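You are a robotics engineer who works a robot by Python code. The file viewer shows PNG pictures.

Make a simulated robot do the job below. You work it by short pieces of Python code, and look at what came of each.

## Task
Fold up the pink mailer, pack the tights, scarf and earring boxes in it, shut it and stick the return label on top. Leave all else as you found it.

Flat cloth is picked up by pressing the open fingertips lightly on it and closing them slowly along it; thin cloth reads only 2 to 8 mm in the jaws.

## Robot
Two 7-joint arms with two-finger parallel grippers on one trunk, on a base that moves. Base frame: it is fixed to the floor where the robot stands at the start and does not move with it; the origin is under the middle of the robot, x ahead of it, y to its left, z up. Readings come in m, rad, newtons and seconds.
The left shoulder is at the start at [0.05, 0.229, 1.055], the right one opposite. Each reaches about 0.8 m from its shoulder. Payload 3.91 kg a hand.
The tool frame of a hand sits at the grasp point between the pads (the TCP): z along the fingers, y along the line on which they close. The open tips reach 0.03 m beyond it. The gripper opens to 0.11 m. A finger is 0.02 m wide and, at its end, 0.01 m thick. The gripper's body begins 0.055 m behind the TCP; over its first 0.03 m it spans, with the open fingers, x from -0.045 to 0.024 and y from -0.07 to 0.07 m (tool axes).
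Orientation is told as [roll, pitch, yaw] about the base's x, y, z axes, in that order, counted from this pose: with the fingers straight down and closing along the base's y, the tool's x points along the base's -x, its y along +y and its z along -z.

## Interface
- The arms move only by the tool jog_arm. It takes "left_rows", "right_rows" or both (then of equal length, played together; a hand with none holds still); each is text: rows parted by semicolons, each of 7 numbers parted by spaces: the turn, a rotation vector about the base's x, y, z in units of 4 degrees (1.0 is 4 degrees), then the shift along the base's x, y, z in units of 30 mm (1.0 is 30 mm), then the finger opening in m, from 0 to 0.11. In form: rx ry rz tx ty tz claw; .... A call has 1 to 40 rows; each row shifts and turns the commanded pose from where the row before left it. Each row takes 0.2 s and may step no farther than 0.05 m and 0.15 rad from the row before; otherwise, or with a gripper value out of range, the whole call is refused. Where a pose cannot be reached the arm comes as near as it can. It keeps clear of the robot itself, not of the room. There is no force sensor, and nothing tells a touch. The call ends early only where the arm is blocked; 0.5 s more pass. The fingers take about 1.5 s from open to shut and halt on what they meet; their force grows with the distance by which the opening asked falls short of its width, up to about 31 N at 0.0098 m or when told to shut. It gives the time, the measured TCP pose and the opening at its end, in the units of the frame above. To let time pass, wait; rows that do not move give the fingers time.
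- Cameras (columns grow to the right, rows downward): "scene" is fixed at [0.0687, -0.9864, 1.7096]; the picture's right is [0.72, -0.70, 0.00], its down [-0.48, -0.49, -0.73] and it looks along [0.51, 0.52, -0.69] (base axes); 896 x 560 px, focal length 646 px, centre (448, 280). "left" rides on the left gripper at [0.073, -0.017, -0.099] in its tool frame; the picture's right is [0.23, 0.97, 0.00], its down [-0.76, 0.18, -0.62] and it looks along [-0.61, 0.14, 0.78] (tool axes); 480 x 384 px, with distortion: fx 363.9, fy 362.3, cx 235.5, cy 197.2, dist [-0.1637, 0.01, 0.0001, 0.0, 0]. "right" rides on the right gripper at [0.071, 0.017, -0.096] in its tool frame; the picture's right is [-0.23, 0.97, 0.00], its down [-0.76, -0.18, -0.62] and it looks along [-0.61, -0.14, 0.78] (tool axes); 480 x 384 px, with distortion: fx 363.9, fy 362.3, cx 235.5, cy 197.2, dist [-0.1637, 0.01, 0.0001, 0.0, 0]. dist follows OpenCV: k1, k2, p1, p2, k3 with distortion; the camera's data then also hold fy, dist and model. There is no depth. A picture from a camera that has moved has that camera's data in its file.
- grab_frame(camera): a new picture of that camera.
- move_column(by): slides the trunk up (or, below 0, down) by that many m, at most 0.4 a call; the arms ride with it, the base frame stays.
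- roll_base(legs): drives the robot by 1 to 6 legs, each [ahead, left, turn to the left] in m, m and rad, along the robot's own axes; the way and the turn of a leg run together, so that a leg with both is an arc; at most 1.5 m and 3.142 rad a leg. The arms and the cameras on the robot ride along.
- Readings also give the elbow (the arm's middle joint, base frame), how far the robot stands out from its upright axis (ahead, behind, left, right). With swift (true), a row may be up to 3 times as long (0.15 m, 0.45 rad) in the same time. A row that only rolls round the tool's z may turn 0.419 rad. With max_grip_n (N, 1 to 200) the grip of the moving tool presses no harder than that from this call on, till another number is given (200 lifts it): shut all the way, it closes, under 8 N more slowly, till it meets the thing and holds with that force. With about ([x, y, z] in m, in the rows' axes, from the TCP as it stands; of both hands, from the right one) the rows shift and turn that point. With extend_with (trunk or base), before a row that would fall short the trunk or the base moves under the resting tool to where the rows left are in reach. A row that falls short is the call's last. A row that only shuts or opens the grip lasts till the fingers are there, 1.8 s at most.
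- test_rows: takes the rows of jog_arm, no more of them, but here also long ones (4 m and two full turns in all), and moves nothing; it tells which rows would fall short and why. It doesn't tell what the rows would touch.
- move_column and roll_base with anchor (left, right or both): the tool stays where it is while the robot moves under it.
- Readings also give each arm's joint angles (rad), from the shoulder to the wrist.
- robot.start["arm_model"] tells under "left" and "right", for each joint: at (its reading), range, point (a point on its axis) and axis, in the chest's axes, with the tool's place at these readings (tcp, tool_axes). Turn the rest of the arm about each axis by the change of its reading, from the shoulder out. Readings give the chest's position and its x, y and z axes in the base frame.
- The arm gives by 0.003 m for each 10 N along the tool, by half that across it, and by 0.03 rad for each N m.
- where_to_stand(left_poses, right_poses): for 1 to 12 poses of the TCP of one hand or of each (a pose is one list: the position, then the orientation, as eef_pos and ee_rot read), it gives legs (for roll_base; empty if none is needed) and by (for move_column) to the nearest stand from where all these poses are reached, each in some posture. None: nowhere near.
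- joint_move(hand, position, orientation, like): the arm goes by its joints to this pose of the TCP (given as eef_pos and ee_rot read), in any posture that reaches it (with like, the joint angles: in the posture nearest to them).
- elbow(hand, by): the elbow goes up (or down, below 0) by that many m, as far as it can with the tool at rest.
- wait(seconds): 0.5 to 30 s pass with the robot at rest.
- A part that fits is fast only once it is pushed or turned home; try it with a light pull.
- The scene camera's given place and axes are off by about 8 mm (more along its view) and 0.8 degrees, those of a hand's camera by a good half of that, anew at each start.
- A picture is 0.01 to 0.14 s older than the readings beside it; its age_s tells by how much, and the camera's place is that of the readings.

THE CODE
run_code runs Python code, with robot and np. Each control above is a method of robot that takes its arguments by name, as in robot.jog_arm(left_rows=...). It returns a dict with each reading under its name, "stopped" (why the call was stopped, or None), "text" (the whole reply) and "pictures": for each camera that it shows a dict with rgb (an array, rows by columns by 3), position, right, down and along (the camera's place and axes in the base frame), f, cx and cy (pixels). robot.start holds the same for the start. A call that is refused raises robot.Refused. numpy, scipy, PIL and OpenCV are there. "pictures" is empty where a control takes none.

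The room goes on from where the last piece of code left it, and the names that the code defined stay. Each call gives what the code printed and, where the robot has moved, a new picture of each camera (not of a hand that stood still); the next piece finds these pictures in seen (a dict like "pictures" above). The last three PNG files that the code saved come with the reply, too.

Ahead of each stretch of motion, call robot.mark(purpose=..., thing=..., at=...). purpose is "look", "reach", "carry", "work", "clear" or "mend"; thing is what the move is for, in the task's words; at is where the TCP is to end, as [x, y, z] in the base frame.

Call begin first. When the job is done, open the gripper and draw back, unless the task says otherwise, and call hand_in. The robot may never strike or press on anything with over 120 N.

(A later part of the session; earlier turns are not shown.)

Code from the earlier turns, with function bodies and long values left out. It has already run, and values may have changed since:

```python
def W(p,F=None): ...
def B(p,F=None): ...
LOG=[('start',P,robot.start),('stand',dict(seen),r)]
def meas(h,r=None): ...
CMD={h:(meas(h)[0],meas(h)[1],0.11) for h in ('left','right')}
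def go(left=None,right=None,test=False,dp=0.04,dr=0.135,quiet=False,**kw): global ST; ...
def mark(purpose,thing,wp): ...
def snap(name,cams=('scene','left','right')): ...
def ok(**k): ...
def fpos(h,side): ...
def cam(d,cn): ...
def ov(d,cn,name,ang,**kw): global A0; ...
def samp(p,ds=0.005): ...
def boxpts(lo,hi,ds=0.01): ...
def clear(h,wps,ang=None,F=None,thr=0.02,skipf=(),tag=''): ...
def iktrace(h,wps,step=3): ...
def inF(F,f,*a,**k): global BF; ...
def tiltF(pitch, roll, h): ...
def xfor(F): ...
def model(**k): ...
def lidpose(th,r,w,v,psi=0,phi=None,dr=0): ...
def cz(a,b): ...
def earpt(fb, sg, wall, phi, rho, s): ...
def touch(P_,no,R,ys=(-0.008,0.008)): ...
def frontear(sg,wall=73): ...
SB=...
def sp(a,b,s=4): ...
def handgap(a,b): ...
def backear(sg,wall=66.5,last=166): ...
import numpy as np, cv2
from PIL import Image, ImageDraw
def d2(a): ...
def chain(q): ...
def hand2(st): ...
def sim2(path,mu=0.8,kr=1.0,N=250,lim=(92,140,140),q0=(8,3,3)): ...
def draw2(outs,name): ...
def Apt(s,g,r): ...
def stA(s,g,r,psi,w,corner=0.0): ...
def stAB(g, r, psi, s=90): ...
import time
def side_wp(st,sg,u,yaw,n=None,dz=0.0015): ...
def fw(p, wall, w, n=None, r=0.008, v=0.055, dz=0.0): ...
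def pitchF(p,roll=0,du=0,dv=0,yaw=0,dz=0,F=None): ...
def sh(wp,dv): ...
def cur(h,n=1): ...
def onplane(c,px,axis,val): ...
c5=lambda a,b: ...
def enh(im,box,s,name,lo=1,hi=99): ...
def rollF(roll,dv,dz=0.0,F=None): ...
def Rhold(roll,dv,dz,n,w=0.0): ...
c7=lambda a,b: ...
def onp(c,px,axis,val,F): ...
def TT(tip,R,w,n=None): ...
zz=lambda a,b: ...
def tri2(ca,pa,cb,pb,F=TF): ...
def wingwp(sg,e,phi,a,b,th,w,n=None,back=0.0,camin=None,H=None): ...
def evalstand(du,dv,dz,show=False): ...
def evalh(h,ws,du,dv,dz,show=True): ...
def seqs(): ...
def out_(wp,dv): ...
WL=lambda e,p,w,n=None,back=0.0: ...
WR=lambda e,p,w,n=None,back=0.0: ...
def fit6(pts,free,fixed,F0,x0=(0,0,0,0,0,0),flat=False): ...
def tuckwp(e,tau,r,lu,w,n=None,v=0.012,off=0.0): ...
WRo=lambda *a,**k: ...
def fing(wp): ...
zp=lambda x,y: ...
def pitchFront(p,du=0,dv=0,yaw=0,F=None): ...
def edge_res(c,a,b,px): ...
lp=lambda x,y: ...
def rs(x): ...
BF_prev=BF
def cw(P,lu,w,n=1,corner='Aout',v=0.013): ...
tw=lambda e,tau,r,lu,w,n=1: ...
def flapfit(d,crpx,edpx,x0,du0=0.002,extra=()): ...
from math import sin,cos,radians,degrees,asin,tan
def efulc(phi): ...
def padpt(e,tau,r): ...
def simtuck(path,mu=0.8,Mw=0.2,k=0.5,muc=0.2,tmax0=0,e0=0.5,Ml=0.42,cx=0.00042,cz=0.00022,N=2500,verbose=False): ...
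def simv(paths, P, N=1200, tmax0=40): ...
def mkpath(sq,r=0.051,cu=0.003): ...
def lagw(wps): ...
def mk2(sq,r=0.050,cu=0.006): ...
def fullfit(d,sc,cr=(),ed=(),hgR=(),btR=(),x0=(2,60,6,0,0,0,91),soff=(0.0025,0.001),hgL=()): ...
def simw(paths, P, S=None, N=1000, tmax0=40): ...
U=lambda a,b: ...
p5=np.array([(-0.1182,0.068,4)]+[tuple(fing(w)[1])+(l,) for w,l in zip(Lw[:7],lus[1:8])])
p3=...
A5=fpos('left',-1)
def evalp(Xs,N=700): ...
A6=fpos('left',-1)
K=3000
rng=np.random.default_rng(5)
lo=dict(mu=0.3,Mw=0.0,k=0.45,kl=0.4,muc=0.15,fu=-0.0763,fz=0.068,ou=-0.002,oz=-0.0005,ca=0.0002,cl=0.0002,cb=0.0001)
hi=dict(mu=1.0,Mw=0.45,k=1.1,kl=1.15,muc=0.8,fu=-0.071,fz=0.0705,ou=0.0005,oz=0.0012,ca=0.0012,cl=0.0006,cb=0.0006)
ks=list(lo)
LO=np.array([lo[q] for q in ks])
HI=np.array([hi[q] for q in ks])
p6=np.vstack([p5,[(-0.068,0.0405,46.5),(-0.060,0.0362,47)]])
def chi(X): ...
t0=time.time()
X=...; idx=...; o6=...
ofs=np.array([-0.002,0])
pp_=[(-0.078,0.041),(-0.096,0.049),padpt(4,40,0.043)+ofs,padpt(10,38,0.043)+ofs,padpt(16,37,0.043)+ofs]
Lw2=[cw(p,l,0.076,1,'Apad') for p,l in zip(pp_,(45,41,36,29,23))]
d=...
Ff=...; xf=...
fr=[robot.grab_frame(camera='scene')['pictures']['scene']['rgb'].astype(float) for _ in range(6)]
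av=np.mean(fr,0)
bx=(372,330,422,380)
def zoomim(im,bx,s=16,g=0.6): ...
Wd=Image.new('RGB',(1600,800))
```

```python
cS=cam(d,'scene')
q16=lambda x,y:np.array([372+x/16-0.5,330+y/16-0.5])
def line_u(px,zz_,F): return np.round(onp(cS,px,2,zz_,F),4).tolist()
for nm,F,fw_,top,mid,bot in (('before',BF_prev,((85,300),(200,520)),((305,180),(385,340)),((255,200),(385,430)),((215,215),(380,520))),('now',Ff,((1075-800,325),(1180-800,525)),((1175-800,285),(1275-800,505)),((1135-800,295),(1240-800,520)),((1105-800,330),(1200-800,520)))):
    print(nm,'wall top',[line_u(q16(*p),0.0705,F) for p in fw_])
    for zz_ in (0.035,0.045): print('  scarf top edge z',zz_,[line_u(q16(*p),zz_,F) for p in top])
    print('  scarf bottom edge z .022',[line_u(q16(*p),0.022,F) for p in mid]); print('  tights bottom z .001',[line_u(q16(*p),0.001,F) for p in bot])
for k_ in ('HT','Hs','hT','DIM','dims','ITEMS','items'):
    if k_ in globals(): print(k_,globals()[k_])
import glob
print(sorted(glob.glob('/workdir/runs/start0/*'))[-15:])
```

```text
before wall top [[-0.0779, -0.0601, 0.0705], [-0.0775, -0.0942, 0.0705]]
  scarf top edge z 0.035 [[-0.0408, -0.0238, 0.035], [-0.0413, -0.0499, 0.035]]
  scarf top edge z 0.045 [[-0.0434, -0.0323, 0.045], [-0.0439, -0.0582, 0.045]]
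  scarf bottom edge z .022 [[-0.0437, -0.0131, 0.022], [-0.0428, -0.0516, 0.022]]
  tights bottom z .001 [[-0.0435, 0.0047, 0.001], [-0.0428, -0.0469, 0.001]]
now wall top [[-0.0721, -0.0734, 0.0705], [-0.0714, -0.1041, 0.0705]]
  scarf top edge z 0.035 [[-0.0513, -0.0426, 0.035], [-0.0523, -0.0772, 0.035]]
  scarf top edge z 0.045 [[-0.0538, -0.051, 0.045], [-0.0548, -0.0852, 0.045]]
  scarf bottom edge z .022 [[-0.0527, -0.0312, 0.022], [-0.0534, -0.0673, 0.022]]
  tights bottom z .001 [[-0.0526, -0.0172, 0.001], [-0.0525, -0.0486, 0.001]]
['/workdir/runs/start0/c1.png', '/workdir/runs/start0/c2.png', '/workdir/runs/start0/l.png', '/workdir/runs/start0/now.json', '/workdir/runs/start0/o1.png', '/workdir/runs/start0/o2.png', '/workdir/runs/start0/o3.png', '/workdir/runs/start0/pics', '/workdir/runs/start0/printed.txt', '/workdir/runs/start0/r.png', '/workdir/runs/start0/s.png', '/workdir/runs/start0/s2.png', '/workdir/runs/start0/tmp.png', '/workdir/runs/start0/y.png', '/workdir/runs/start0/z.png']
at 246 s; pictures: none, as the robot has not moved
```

```python
K=2500; rng=np.random.default_rng(7); U=lambda a,b:rng.uniform(a,b,K)
PA=dict(mu=U(0.35,0.85),k=U(0.45,0.8),kl=U(0.8,1.15),muc=U(0.2,0.5),fu=-0.0763+U(0.000,0.004),fz=0.0705-U(0,0.0025),ou=U(-0.0015,0.0005),oz=U(-0.0005,0.001),ca=U(0.0005,0.0012),cl=U(0.0002,0.0006),cb=U(0.00025,0.0006))
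PA['Mw']=PA['k']*PA['kl']*np.radians(U(26,36))
o5,S5=simw(np.repeat(p5[None],K,0),PA,N=700); o3,_=simw(np.repeat(p3[None],K,0),PA,tmax0=14.5,N=600); a=o5[-1]; c=o3[-1]
ch=((a[:,0]-2.8)/1)**2+((a[:,1]-63)/2.5)**2+((a[:,2]-41)/1.5)**2+((a[:,5]-A5[0]*1e3)/1.2)**2+((a[:,6]-A5[2]*1e3)/1.2)**2+((a[:,7]-2.7)/1.5)**2+((c[:,0]-1.0)/1)**2+((c[:,1]-31)/3)**2+((c[:,2]-27)/1.5)**2+((c[:,5]+91.7)/1.2)**2+((c[:,6]-60.3)/1.2)**2
idx=np.argsort(ch)[:80]; print(np.round(ch[idx][[0,40,79]],1))
for q in PA: print(q,np.round(np.percentile(PA[q][idx],[5,50,95]),5))
PE={q:v[idx].copy() for q,v in PA.items()}; n=len(idx); PE['fu']=np.full(n,-0.0745); PE['fz']=np.full(n,0.0705)
des=[(13.8,32),(13.2,48),(12.5,66),(12.5,83),(17,88.5),(23,94),(29,99)]; lu3=[22,23,25,27,27,26,25]; r0=0.046
cmd=np.array([padpt(e,t,r0)+[-0.002,0] for e,t in des])
S0_=[np.full(n,v) for v in (radians(13.8),radians(70),radians(17.5),-0.1061,0.0958,0.04,0.03,radians(13.8),-0.002)]
for it in range(5):
    Pth=np.vstack([[(-0.1061,0.0962,23)],np.c_[cmd,lu3]])
    o,S=simw(np.repeat(Pth[None],n,0),PE,S=S0_,N=1000); md=np.median(o,1)
    act=np.c_[md[:,5]-md[:,7],md[:,6]]/1e3
    if it<4: cmd[1:]+=(np.array([padpt(e,t,r0) for e,t in des])-act)[1:]
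print(np.round(cmd,4).tolist())
for pc in (5,50,95): print(pc); print(np.round(np.percentile(o,pc,axis=1),1))
```

```text
[3.5 7.  8.3]
mu [0.3871 0.5186 0.6321]
k [0.4689 0.6321 0.7699]
kl [0.8468 1.0091 1.1218]
muc [0.2793 0.4159 0.4892]
fu [-0.0759 -0.0737 -0.0725]
fz [0.0681 0.0693 0.0704]
ou [-0.0014 -0.0006  0.0002]
oz [-0.0004  0.0001  0.0009]
ca [0.0007 0.0009 0.0012]
cl [0.0003 0.0004 0.0005]
cb [0.0003 0.0004 0.0006]
Mw [0.2211 0.3494 0.4754]
[[-0.1119, 0.0924], [-0.1052, 0.0774], [-0.0892, 0.0658], [-0.0732, 0.0603], [-0.0658, 0.0728], [-0.0607, 0.0869], [-0.0557, 0.1]]
5
[[  13.9   31.6   45.8   -0.2   -0.8 -113.1   92.3   -2.     0.    70. ]
 [  13.3   48.1   45.9    1.4   -5.  -107.4   78.    -2.     0.    70. ]
 [  12.1   63.1   45.7    6.    -5.3  -96.4   65.1   -0.7    0.    70. ]
 [  12.1   78.7   45.8    8.2   -4.5  -83.7   58.3    0.2    0.    78.7]
 [  12.5   75.9   37.     9.5   -0.8  -80.    68.8    1.2    0.    79. ]
 [  12.4   65.4   22.2    9.7   -4.5  -76.3   83.5    1.3    0.    79.4]
 [  11.5   35.9   -3.     8.4   -7.9  -69.    97.2    1.2    0.    79.4]]
50
[[  14.1   32.6   46.7   -0.1   -0.5 -112.4   92.7   -2.     0.    70. ]
 [  13.6   48.8   46.7    1.9   -3.9 -106.7   78.9   -2.     0.    70. ]
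 [  12.7   65.9   46.6    7.4   -3.9  -95.1   66.1   -0.1    0.    70. ]
 [  12.8   82.7   46.7   10.3   -2.8  -81.6   59.5    1.5    0.    82.7]
 [  17.    87.7   45.9   12.4    0.1  -76.3   70.2    3.1    0.    87.7]
 [  23.1   93.2   45.9   13.1   -0.7  -71.5   84.6    3.1    0.    93.2]
 [  28.8   96.9   45.9   11.9   -1.5  -65.7   98.5    3.     0.    96.9]]
95
[[  14.4   33.2   47.6   -0.    -0.3 -111.5   93.5   -2.     0.    70. ]
 [  13.9   49.7   47.6    2.4   -2.8 -105.7   79.7   -2.     0.    70. ]
 [  13.3   68.1   47.4    8.9   -2.3  -93.9   67.2    0.6    0.    70. ]
 [  13.4   86.4   47.5   12.4   -1.1  -79.8   60.7    2.5    0.    86.4]
 [  18.2   92.2   47.2   15.5    0.4  -74.1   71.4    4.7    1.2   92.2]
 [  24.2   96.9   47.3   18.    -0.3  -69.3   85.9    5.1    1.3   96.9]
 [  30.   102.2   47.3   15.6   -1.   -61.5  100.9    5.     0.   102.2]]
at 246 s; pictures: none, as the robot has not moved
```

```python
devL=np.array([0,0.001,0])
Lw3=[cw(p,l,0.076,n,'Apad') for p,l,n in zip([(-0.1115,0.0930),(-0.1050,0.0778),(-0.0892,0.0662),(-0.0712,0.0606)],(23,25,29,35),(1,2,2,2))]
if ok(left=Lw3):
    mark('work','tuck flap of the pink mailer',Lw3[-1])
    go(left=Lw3)
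    d=snap('tk8'); print(fpos('left',-1))
    enh(d['scene']['rgb'],SB,4,'z.png')
    Image.fromarray(d['left']['rgb']).resize((960,768),Image.BICUBIC).save('l.png')
```

```text
7 rows: every row is in reach
left  tcp [-0.0649  0.0124  0.1083] tip [-0.0484  0.0123  0.0833] w 0.0770 dev mm [-7.7 -1.6  1.4] deg [-0.1  1.6 -0.2] q [ 2.1   0.02 -2.16  1.71  1.4  -0.96  0.14]
right tcp [ 0.0888 -0.0452  0.0732] tip [ 0.0892 -0.04    0.0437] w 0.1099 dev mm [ 1.7 -2.5  0.7] deg [-0.1 -0.8 -0.8] q [ 1.65  0.1  -1.93  0.54 -1.08  1.37  0.45]
t 248.0 chest z 1.0537 stopped None
[-0.0806  0.0124  0.0621]
at 248 s; pictures: scene, right, left, z.png, l.png
```

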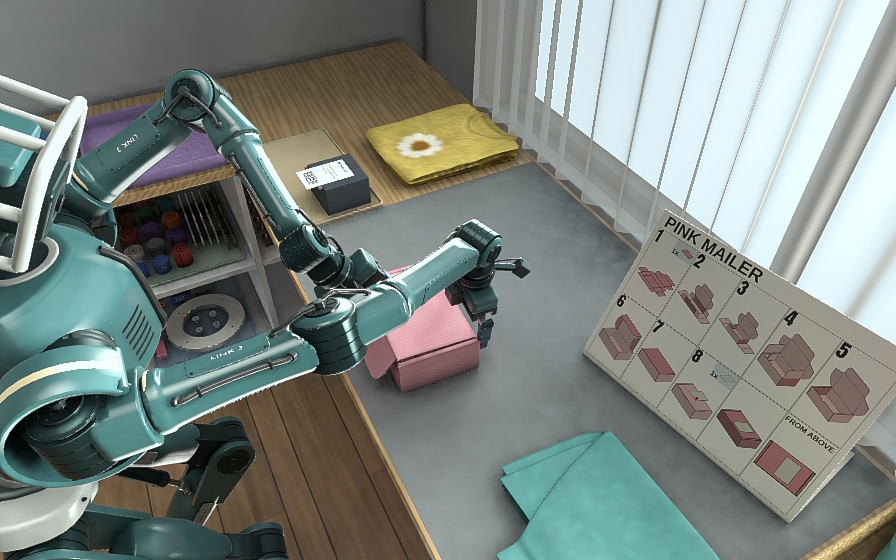

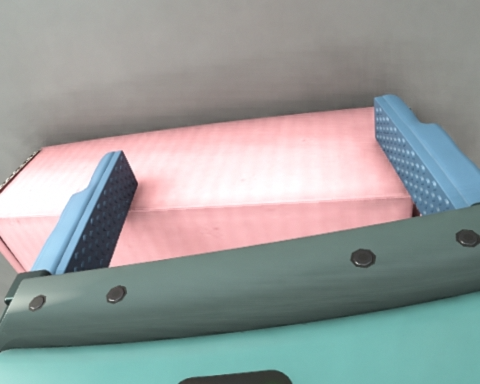

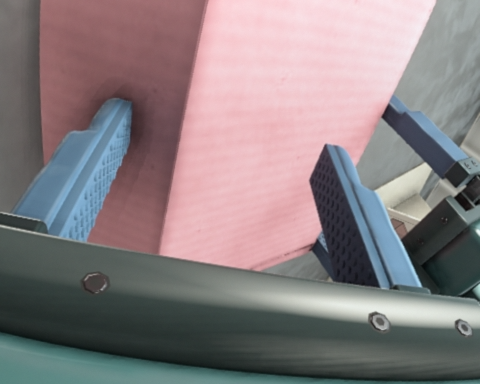

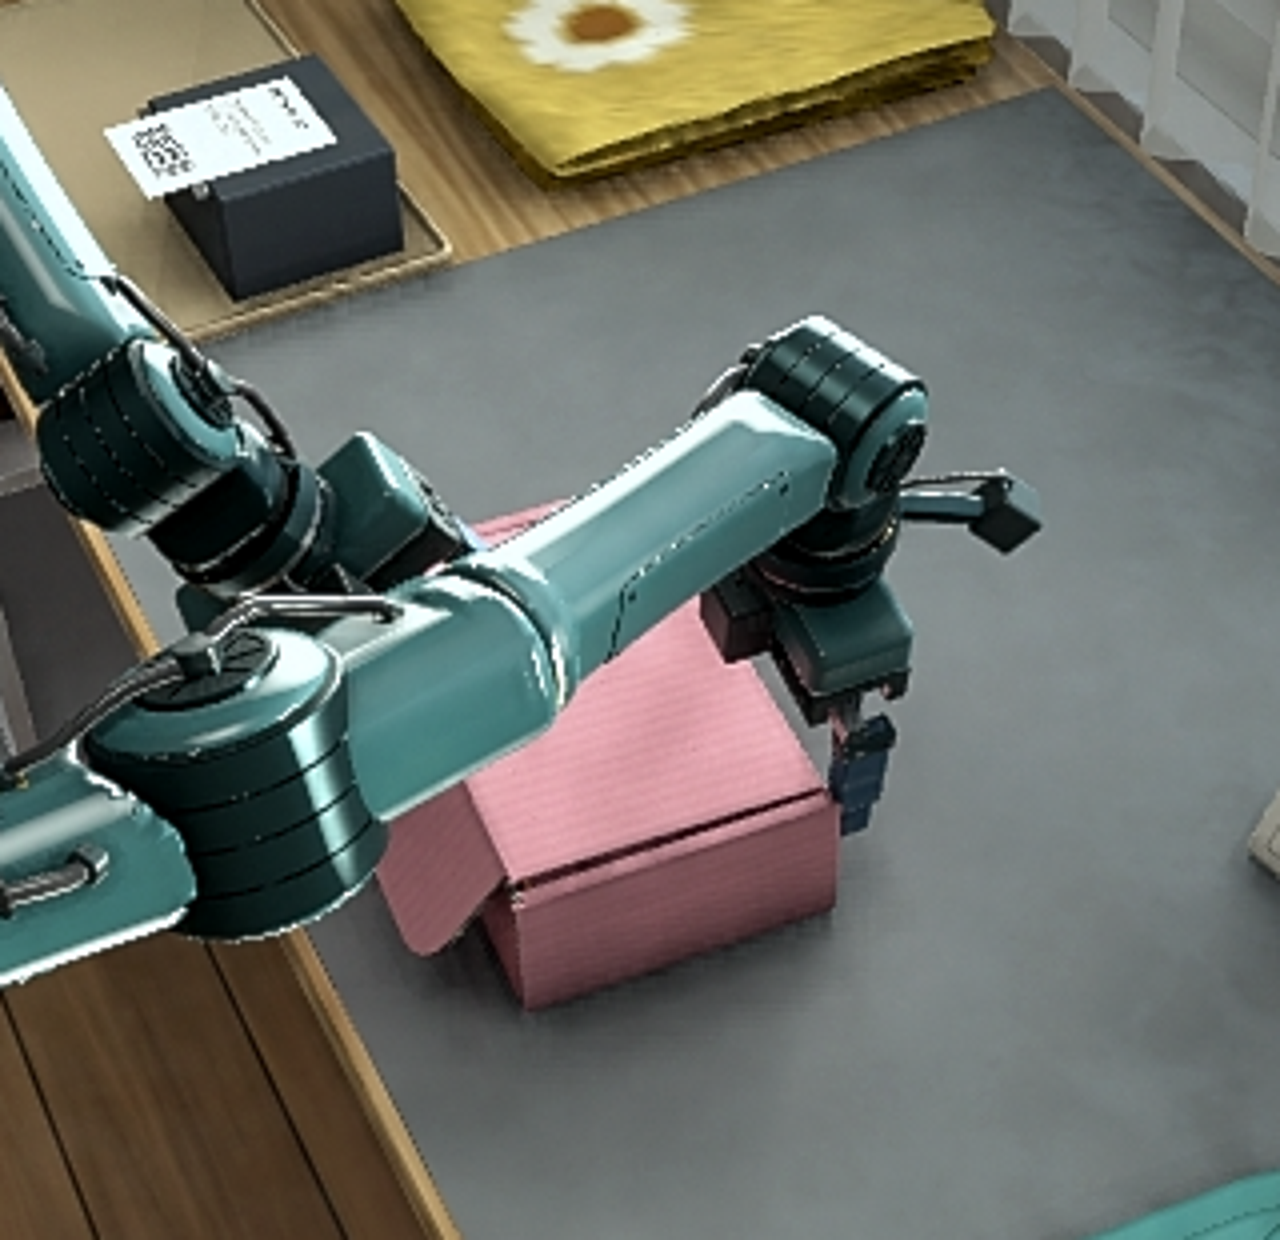

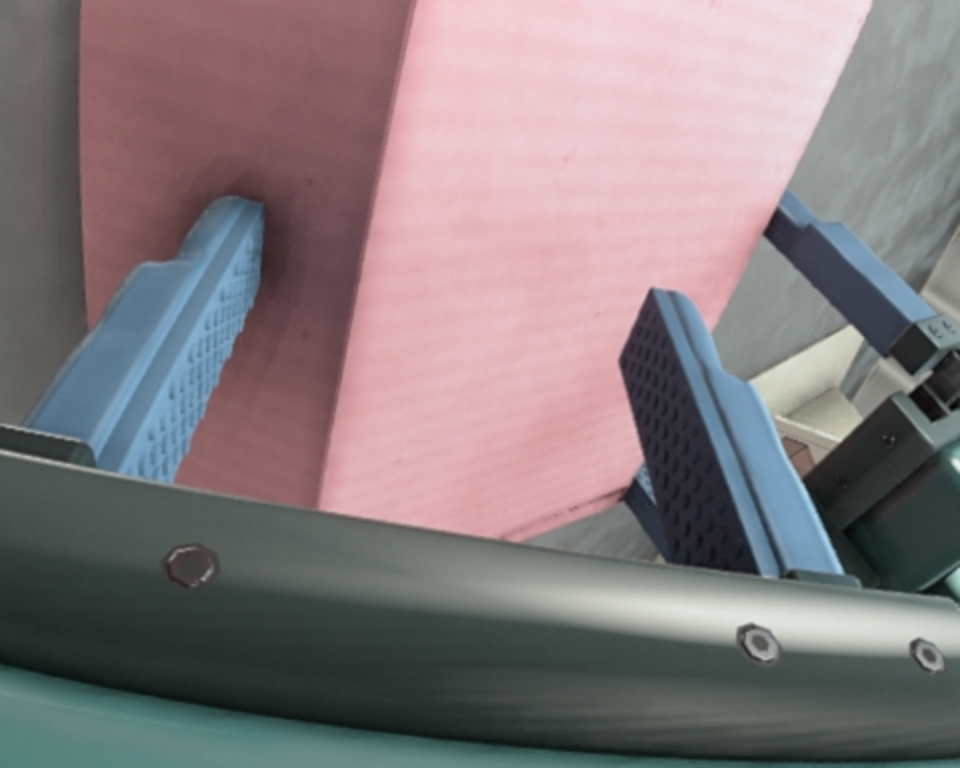

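```python
devL=np.array([0,0.001,0.0003])
Lw4=[cw(p,l,w,1,'Apad') for p,l,w in (((-0.087,0.067),28,0.076),((-0.096,0.080),20,0.080),((-0.115,0.085),13,0.085),((-0.139,0.0835),9.5,0.09),((-0.137,0.068),17.5,0.09))]
print([np.round(fing(w),4).tolist() for w in Lw4])
if ok(left=Lw4,dr=0.1495):
    mark('mend','tuck flap of the pink mailer',Lw4[-1])
    go(left=Lw4,dr=0.1495)
    d=snap('tk9'); print(fpos('left',-1),fpos('left',1))
    enh(d['scene']['rgb'],SB,4,'z.png')
    Image.fromarray(d['left']['rgb']).resize((960,768),Image.BICUBIC).save('l.png')
```

```text
[[[-0.0941, 0.0635], [-0.087, 0.0673], [-0.0199, 0.103]], [[-0.1035, 0.0776], [-0.096, 0.0803], [-0.0208, 0.1077]], [[-0.1228, 0.0835], [-0.115, 0.0853], [-0.0322, 0.1044]], [[-0.1469, 0.0825], [-0.139, 0.0838], [-0.0502, 0.0987]], [[-0.1446, 0.0659], [-0.137, 0.0683], [-0.0512, 0.0954]]]
5 rows: every row is in reach
left  tcp [-0.1039  0.014   0.1078] tip [-0.0949  0.014   0.0792] w 0.0900 dev mm [-0.8  0.  -2.6] deg [-0.1  0.  -0.1] q [ 2.07  0.07 -2.07  1.68  1.73 -1.05 -0.11]
right tcp [ 0.0864 -0.0427  0.0726] tip [ 0.0864 -0.0375  0.0431] w 0.1102 dev mm [-0.7 -0.1  0.1] deg [ 0.1 -0.1  0.1] q [ 1.64  0.1  -1.93  0.56 -1.07  1.37  0.44]
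t 249.5 chest z 1.0542 stopped None
[-0.1378  0.014   0.0657] [-0.052   0.014   0.0927]
at 249 s; pictures: scene, right, left, z.png, l.png
```

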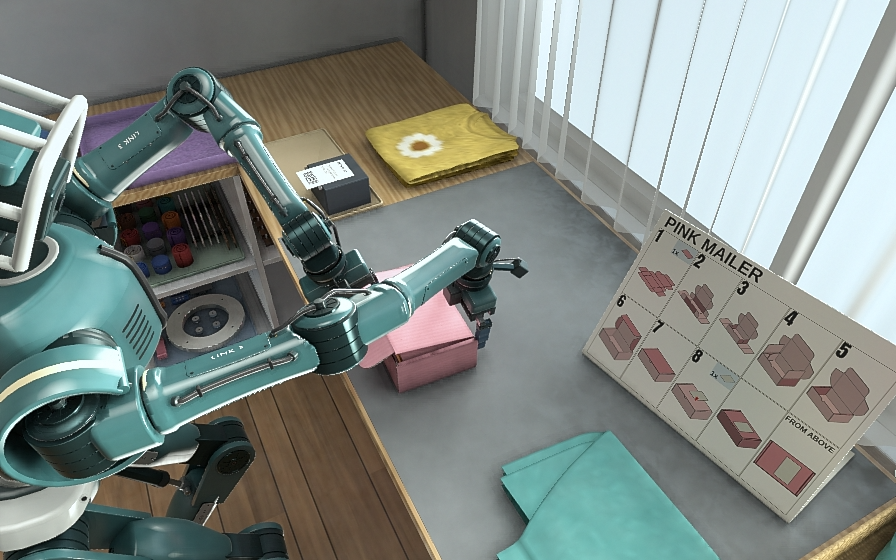

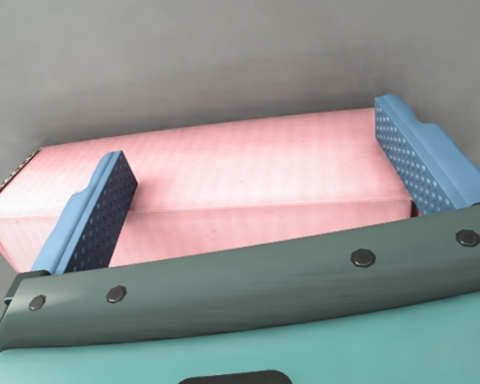

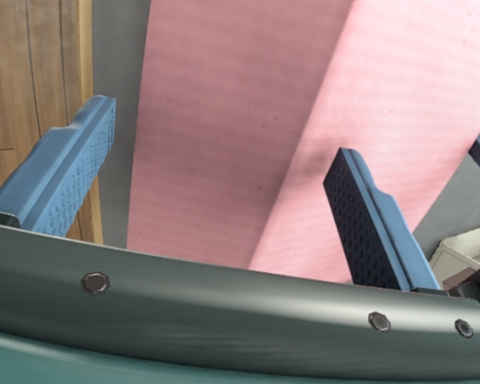

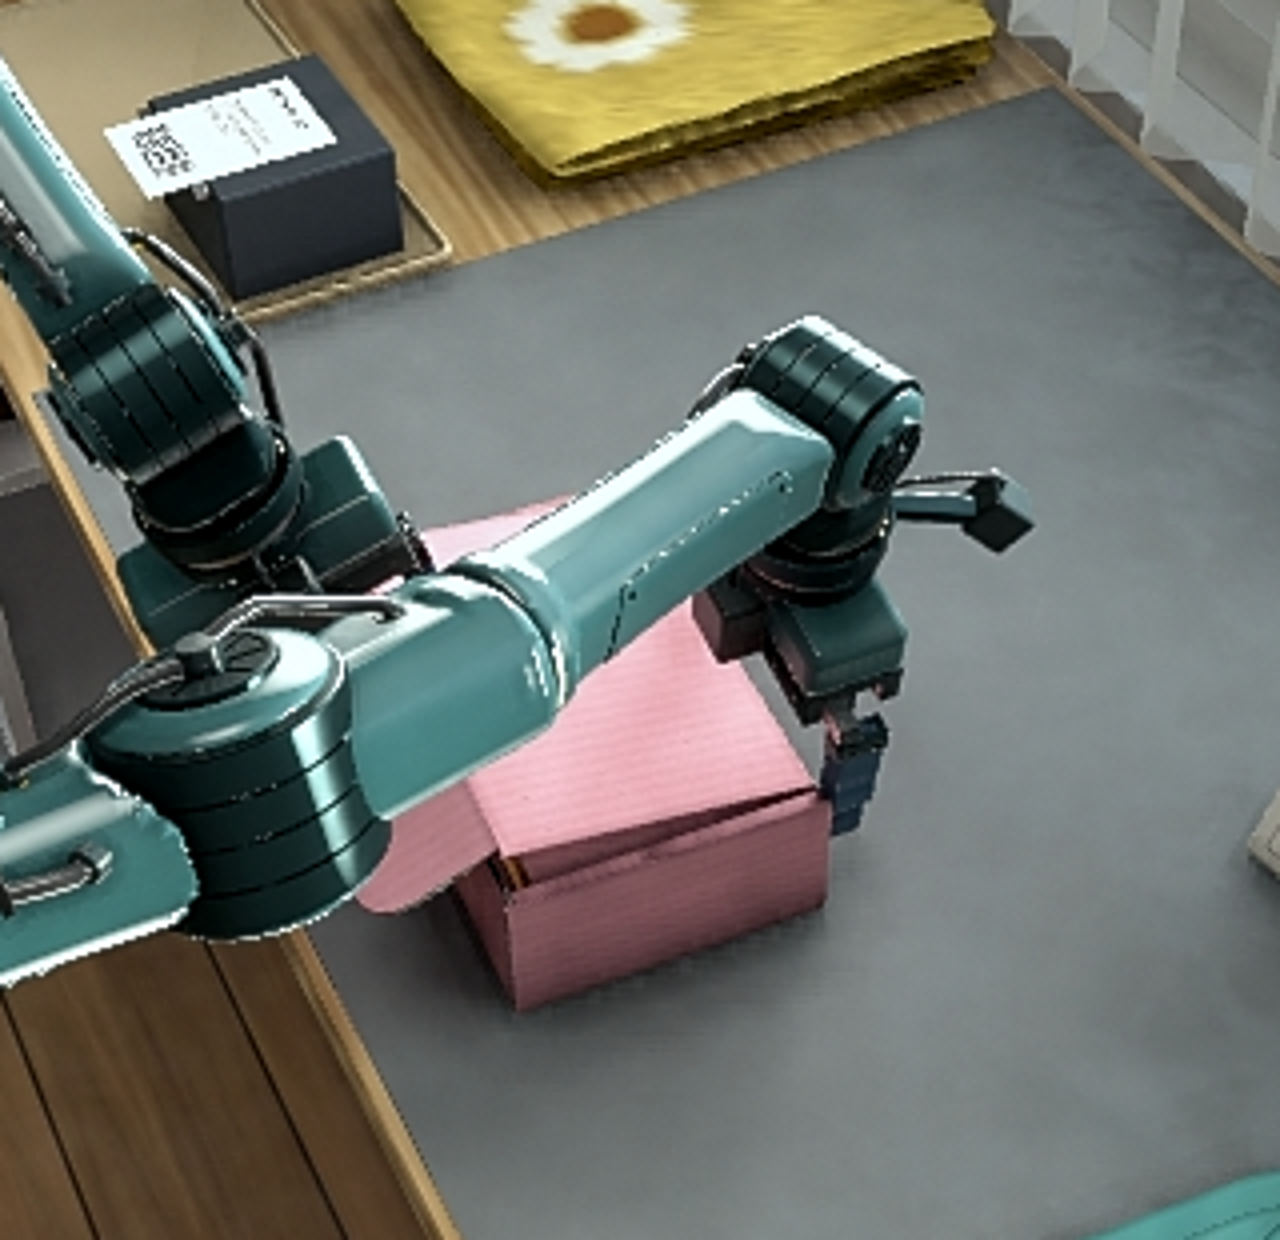

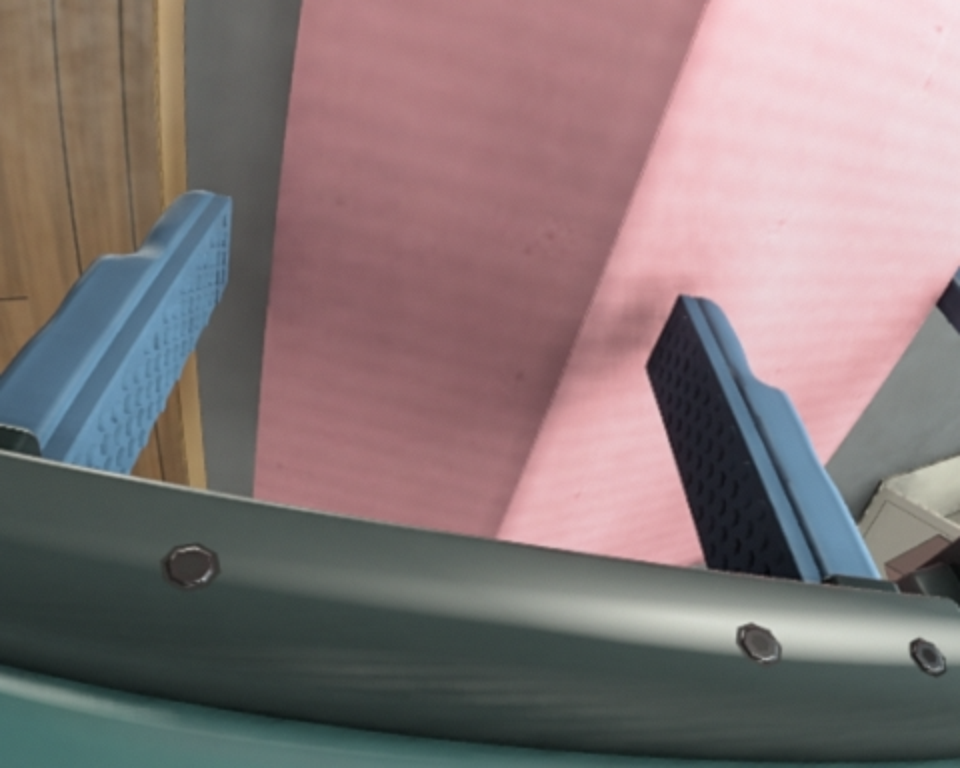

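```python
xf,Ff,Af=fullfit(d,[('sR',0,(517,1010)),('sR',1,(511,905)),('sR',2,(829,801)),('sR',3,(826,904))],cr=((709,5),(606,270),(498,535)),ed=((301,5),(273,250),(252,495)),hgR=((10,218),(200,210),(410,200)),btR=((42,148),(200,126),(370,108)),x0=(9,30,0,0,0,0,91))
print('B in box',B(W(fpos('left',1)),Ff))
ov(d,'scene','z.png',Af,box=SB,s=4,F=Ff)
```

```text
{'e': 8.4, 'tau': 31.0, 'du': -0.1, 'dv': 2.0, 'yaw': -0.4, 'pitch': -0.2, 'Bk': 91.5} res [ 0.1 -0.  -0.2 -0.1 -0.1  0.4 -0.1 -0.1 -0.1 -0.5 -0.1  0.3 -0.1  0.3 -0.9  0.4  0.4 -0.6 -0.  -0.   0.3 -0.1]
in box: A pad [-0.1381  0.0116  0.0654] r 0.0728 off 0.0015 crease [-0.0703  0.0921] edge [-0.1303  0.0671]
B in box [-0.0523  0.0121  0.0928]
at 249 s; pictures: z.png
```

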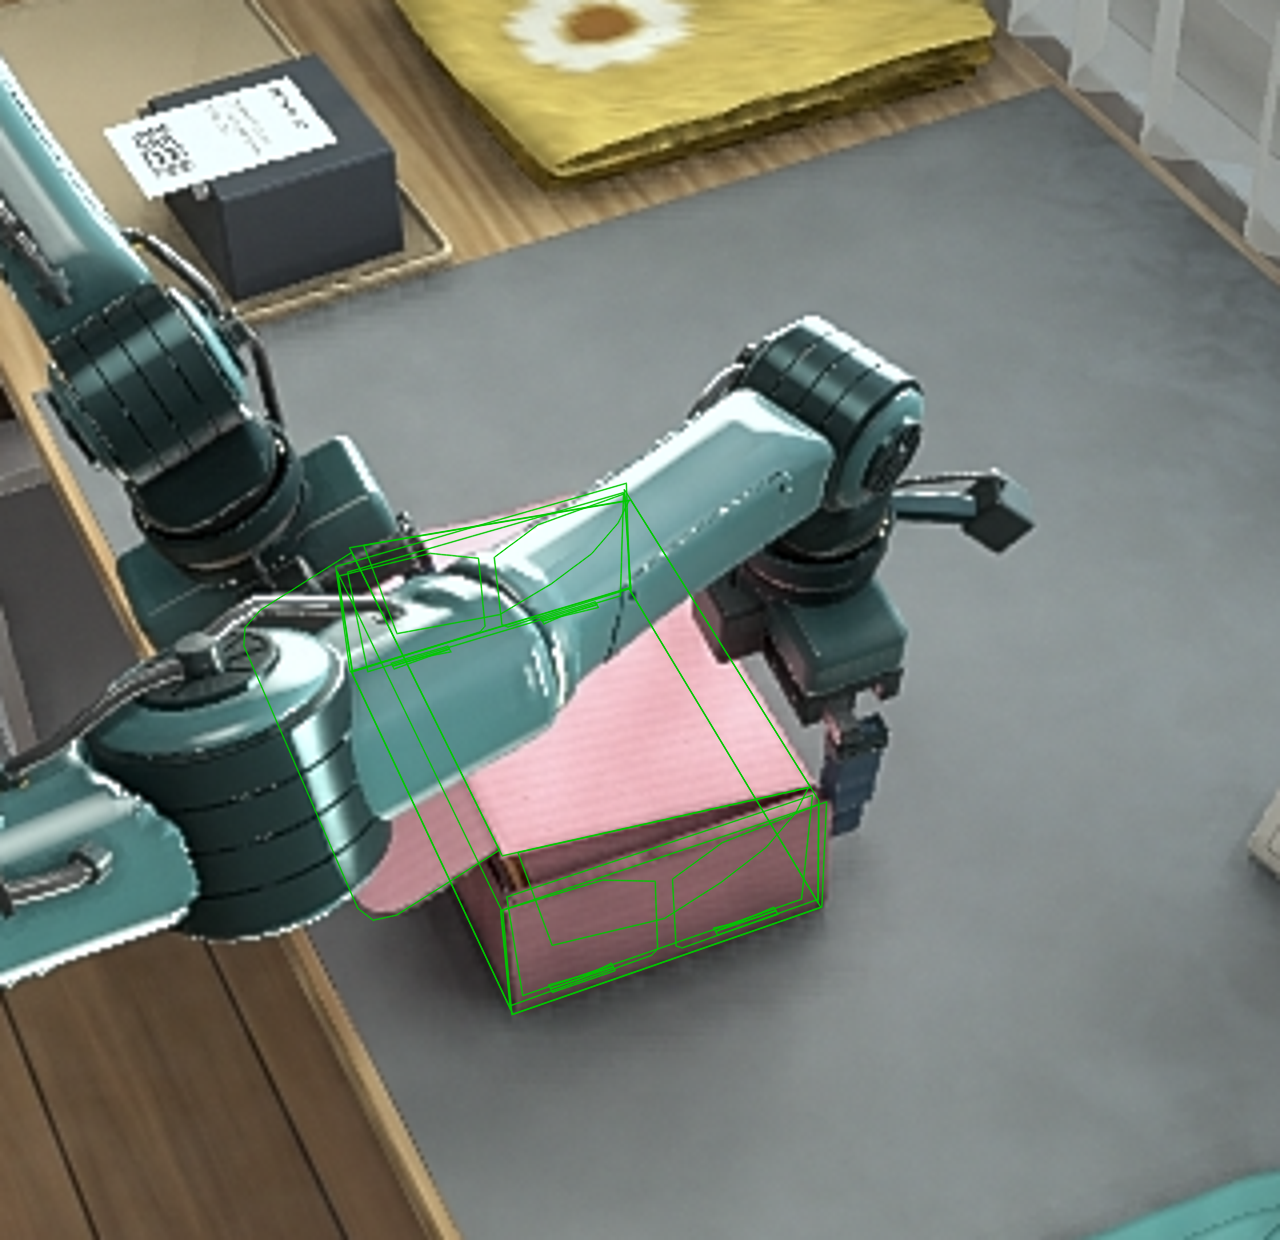

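```python
def eik(E,H=(0.073,0.071)):
    X,Z=H[0]-E[0],E[1]-H[1]; D=np.hypot(X,Z); t=np.arccos((D*D-0.145**2-0.065**2)/(2*0.145*0.065)); return np.degrees(np.arctan2(Z,X)+np.arcsin(0.065*np.sin(t)/D)),np.degrees(t)
Es=[(-0.1302,0.0690),(-0.120,0.074),(-0.105,0.080),(-0.088,0.086),(-0.070,0.089),(-0.056,0.088)]
w_=0.08; Lw5=[]; devL=np.array([0.0005,0.001,0.002])
for E,cp in zip(Es,(-0.002,0.003,0.006,0.008,0.009,0.010)):
    e,t=eik(E)
    for lu in np.arange(15,40,0.5):
        l=np.radians(lu); A=np.array(E)+[-0.001,0]+0.009*np.array([np.sin(l),-np.cos(l)]); Bp=A+w_*np.array([np.cos(l),np.sin(l)])
        cl_=Bp[1]-(0.0725+(0.073-Bp[0])*np.tan(np.radians(e)))
        if cl_>(0.001 if cp<0 else 0.004): break
    lu+=max(0,cp)*130
    Lw5.append(cw(A+[cp,0],lu,w_,1,'Apad')); print(E,'e %.1f tau %.1f lu %.1f'%(e,t,lu),np.round(fing(Lw5[-1]),4).tolist(),handgap(Lw5[-1],CMD['right']))
print(ok(left=Lw5))
```

```text
(-0.1302, 0.069) e 9.1 tau 31.7 lu 24.5 [[-0.1362, 0.0595], [-0.129, 0.0628], [-0.0562, 0.096]] (np.float64(0.096), 'fin+1', 'body')
(-0.12, 0.074) e 15.9 tau 50.4 lu 34.9 [[-0.119, 0.064], [-0.1124, 0.0686], [-0.0468, 0.1143]] (np.float64(0.084), 'tip+1', 'body')
(-0.105, 0.08) e 22.9 tau 69.8 lu 40.3 [[-0.0999, 0.0699], [-0.0938, 0.0751], [-0.0327, 0.1268]] (np.float64(0.068), 'tip+1', 'body')
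(-0.088, 0.086) e 29.0 tau 87.3 lu 39.5 [[-0.0811, 0.0759], [-0.0749, 0.081], [-0.0132, 0.1319]] (np.float64(0.048), 'tip+1', 'body')
(-0.07, 0.089) e 33.2 tau 103.7 lu 32.7 [[-0.0635, 0.079], [-0.0568, 0.0833], [0.0105, 0.1265]] (np.float64(0.025), 'tip+1', 'body')
(-0.056, 0.088) e 34.1 tau 116.2 lu 25.8 [[-0.05, 0.0783], [-0.0428, 0.0818], [0.0293, 0.1166]] (np.float64(0.01), 'fin+1', 'body')
7 rows: every row is in reach
True
at 249 s; pictures: scene
```

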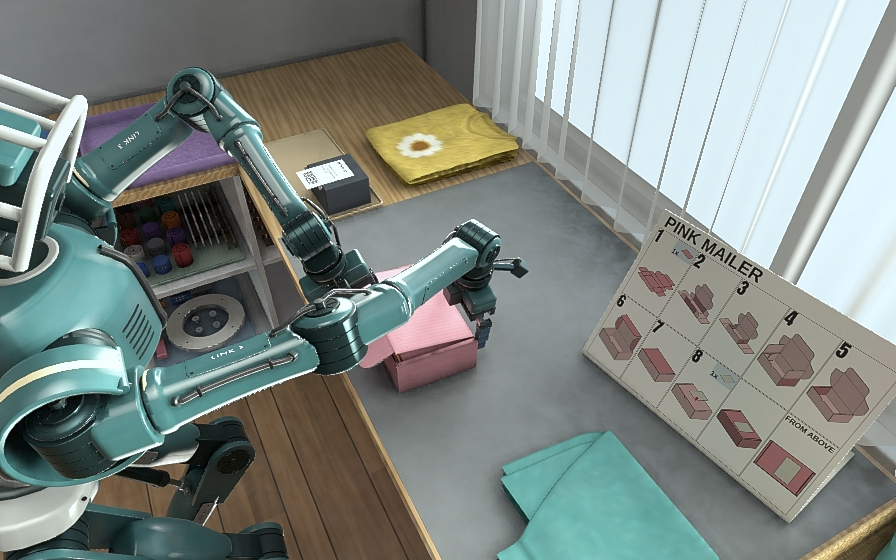

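```python
Es=[(-0.1302,0.0690),(-0.126,0.0715),(-0.120,0.074),(-0.105,0.080),(-0.088,0.086),(-0.072,0.089),(-0.058,0.088)]
Lw5=[]
for E,cp,w_ in zip(Es,(-0.002,0.001,0.003,0.006,0.008,0.009,0.010),(0.09,0.09,0.09,0.09,0.09,0.082,0.073)):
    e,t=eik(E)
    for lu in np.arange(15,40,0.25):
        l=np.radians(lu); A=np.array(E)+[-0.001,0]+0.009*np.array([np.sin(l),-np.cos(l)]); Bp=A+w_*np.array([np.cos(l),np.sin(l)])
        cl_=Bp[1]-(0.0725+(0.073-Bp[0])*np.tan(np.radians(e)))
        if cl_>(0.001 if cp<0 else 0.003): break
    lu+=max(0,cp)*130
    Lw5.append(cw(A+[cp,0],lu,w_,1,'Apad')); print(E,'e %.1f tau %.1f lu %.1f'%(e,t,lu),np.round(fing(Lw5[-1]),4).tolist(),handgap(Lw5[-1],CMD['right']))
Lw5=lagw(Lw5); Lw5[0]=Lw5[0][:3]+(2,)
if ok(left=Lw5):
    mark('work','tuck flap of the pink mailer',Lw5[-1])
    go(left=Lw5)
    d=snap('tk10'); print(fpos('left',-1),fpos('left',1))
    enh(d['scene']['rgb'],SB,4,'z.png')
    Image.fromarray(d['left']['rgb']).resize((960,768),Image.BICUBIC).save('l.png')
```

```text
(-0.1302, 0.069) e 9.1 tau 31.7 lu 20.8 [[-0.137, 0.0597], [-0.1295, 0.0626], [-0.0453, 0.0945]] (np.float64(0.084), 'fin+1', 'body')
(-0.126, 0.0715) e 12.4 tau 40.4 lu 24.6 [[-0.129, 0.062], [-0.1218, 0.0653], [-0.04, 0.1028]] (np.float64(0.079), 'fin+1', 'body')
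(-0.12, 0.074) e 15.9 tau 50.4 lu 27.4 [[-0.1205, 0.0643], [-0.1134, 0.068], [-0.0335, 0.1094]] (np.float64(0.072), 'tip+1', 'body')
(-0.105, 0.08) e 22.9 tau 69.8 lu 30.0 [[-0.102, 0.0701], [-0.0951, 0.0741], [-0.0172, 0.1192]] (np.float64(0.053), 'tip+1', 'body')
(-0.088, 0.086) e 29.0 tau 87.3 lu 28.0 [[-0.0835, 0.0762], [-0.0764, 0.08], [0.003, 0.1223]] (np.float64(0.033), 'tip+1', 'body')
(-0.072, 0.089) e 32.9 tau 101.9 lu 30.2 [[-0.0661, 0.0791], [-0.0591, 0.0831], [0.0118, 0.1243]] (np.float64(0.024), 'tip+1', 'body')
(-0.058, 0.088) e 34.0 tau 114.4 lu 34.0 [[-0.0503, 0.078], [-0.0436, 0.0824], [0.0169, 0.1233]] (np.float64(0.02), 'tip+1', 'body')
9 rows: every row is in reach
left  tcp [-0.0296  0.0139  0.1279] tip [-0.0127  0.0138  0.1031] w 0.0746 dev mm [ 0.6 -0.1  0.2] deg [-0.2 -0.2 -0.1] q [ 2.11  0.01 -2.17  1.58  1.49 -0.93 -0.  ]
right tcp [ 0.0863 -0.0448  0.0739] tip [ 0.0863 -0.0397  0.0444] w 0.1101 dev mm [-0.8 -2.2  1.4] deg [-0.1 -0.2 -0.1] q [ 1.65  0.1  -1.93  0.56 -1.07  1.37  0.45]
t 251.9 chest z 1.0527 stopped None
[-0.0436  0.0138  0.0822] [0.0181 0.0139 0.1241]
at 252 s; pictures: scene, left, z.png, l.png
```

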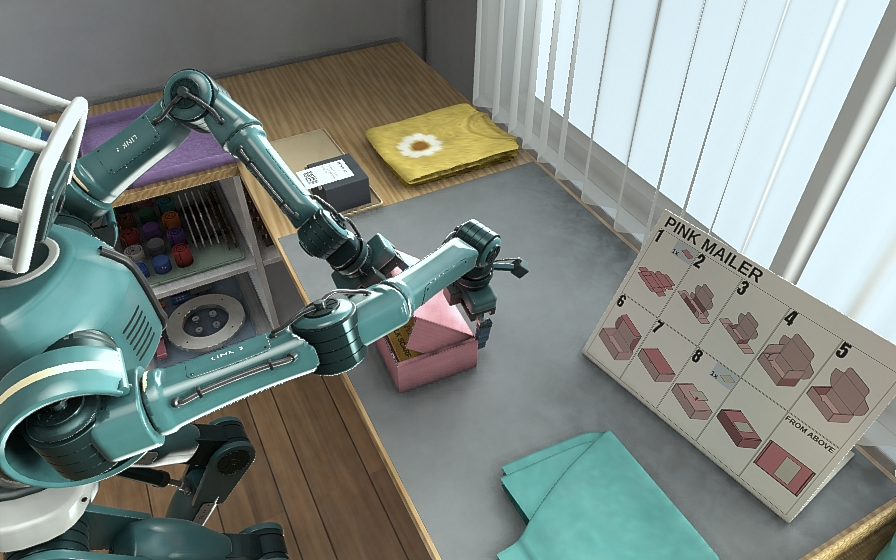

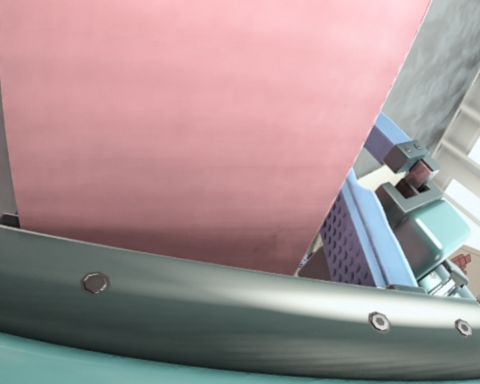

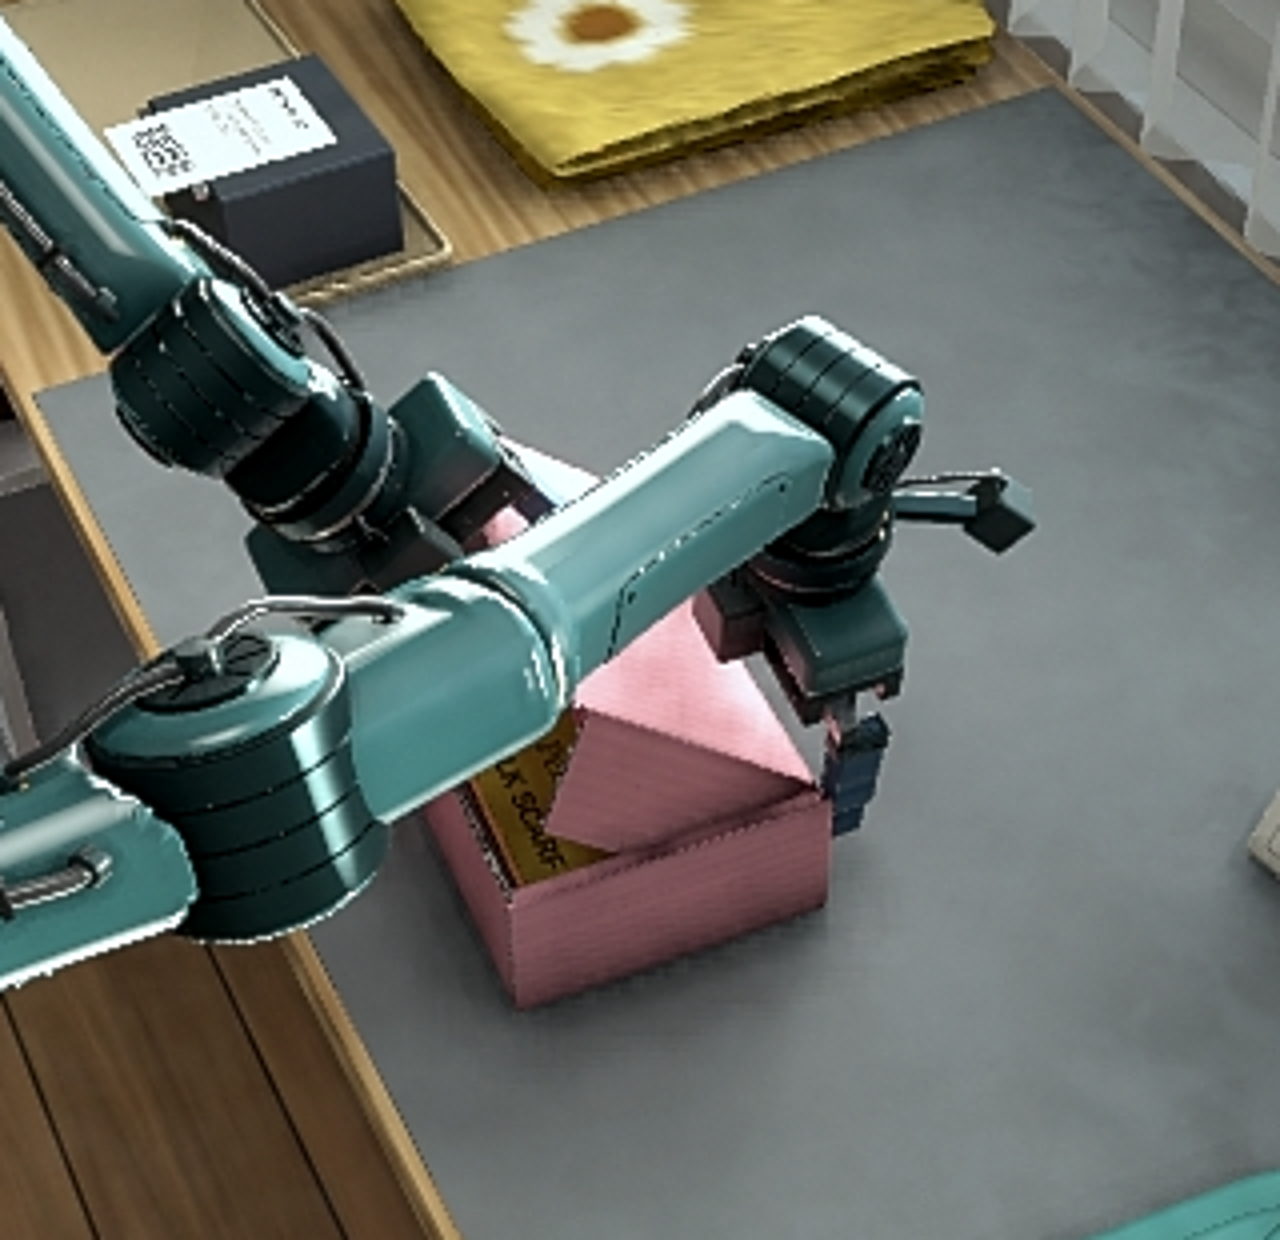

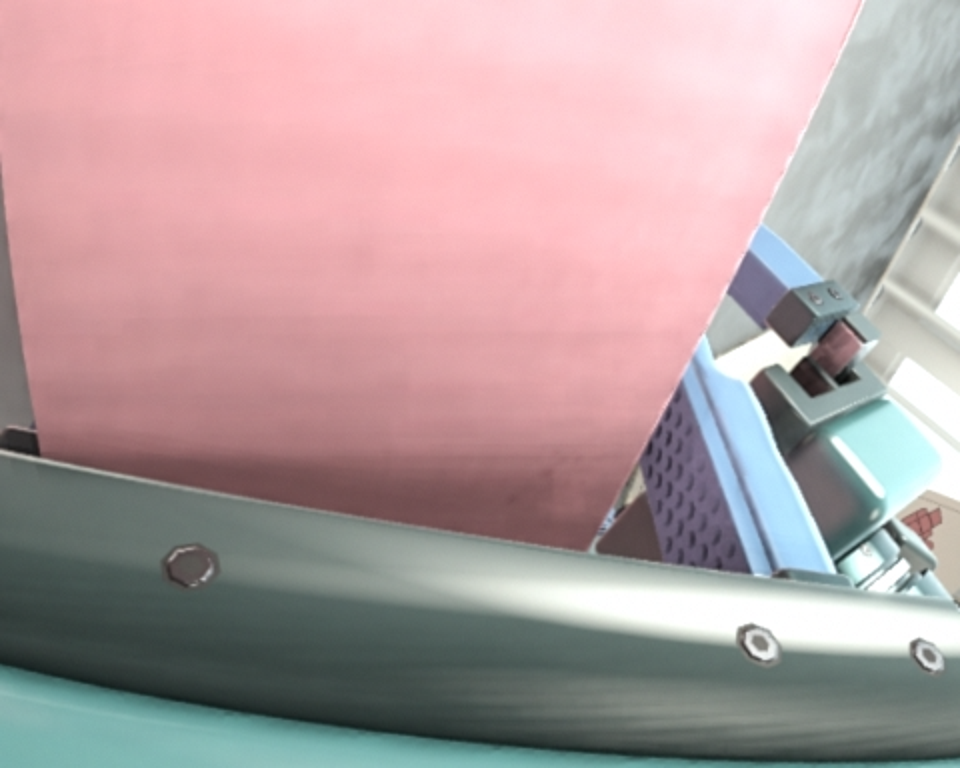

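```python
xf,Ff,Af=fullfit(d,[('sR',0,(518,1009)),('sR',1,(512,903)),('sR',2,(829,800)),('sR',3,(826,903)),('wR',6,(584,707)),('wR',5,(546,830))],cr=((862,5),(730,290),(590,545)),ed=((2,160),(20,320),(40,450)),hgR=(),btR=(),x0=(44,80,0,0,0,0,91))
print('B in box',B(W(fpos('left',1)),Ff))
p_,R_,w_=meas('left'); M=model(**Af)
for nm,P in (('edge',M['tuck'][4]),('crease',M['tuck'][0])):
    P=P.copy();P[1]=0.013; print(nm,'in tool',np.round((W(P,Ff)-p_)@R_,4),'w/2',w_/2)
ov(d,'scene','z.png',Af,box=SB,s=4,F=Ff)
Image.fromarray(d['right']['rgb']).resize((960,768),Image.BICUBIC).save('r.png')
```

```text
{'e': 41.1, 'tau': 59.9, 'du': 1.4, 'dv': 3.3, 'yaw': -0.7, 'pitch': -0.3, 'Bk': 90.9} res [-0.3  0.6 -0.2 -0.  -0.1  0.1 -0.2 -0.1 -0.9  0.2  0.8 -0.6  0.3 -0.   1.9  0.2 -1.1  0.  -0.  -0.1]
in box: A pad [-0.0455  0.0109  0.0823] r 0.0366 off -0.0762 crease [-0.0355  0.1662] edge [-0.097   0.1452]
B in box [0.016  0.0118 0.1245]
edge in tool [ 0.0025 -0.0441 -0.051 ] w/2 0.0373
crease in tool [ 0.0017  0.0185 -0.0335] w/2 0.0373
at 252 s; pictures: z.png, r.png
```

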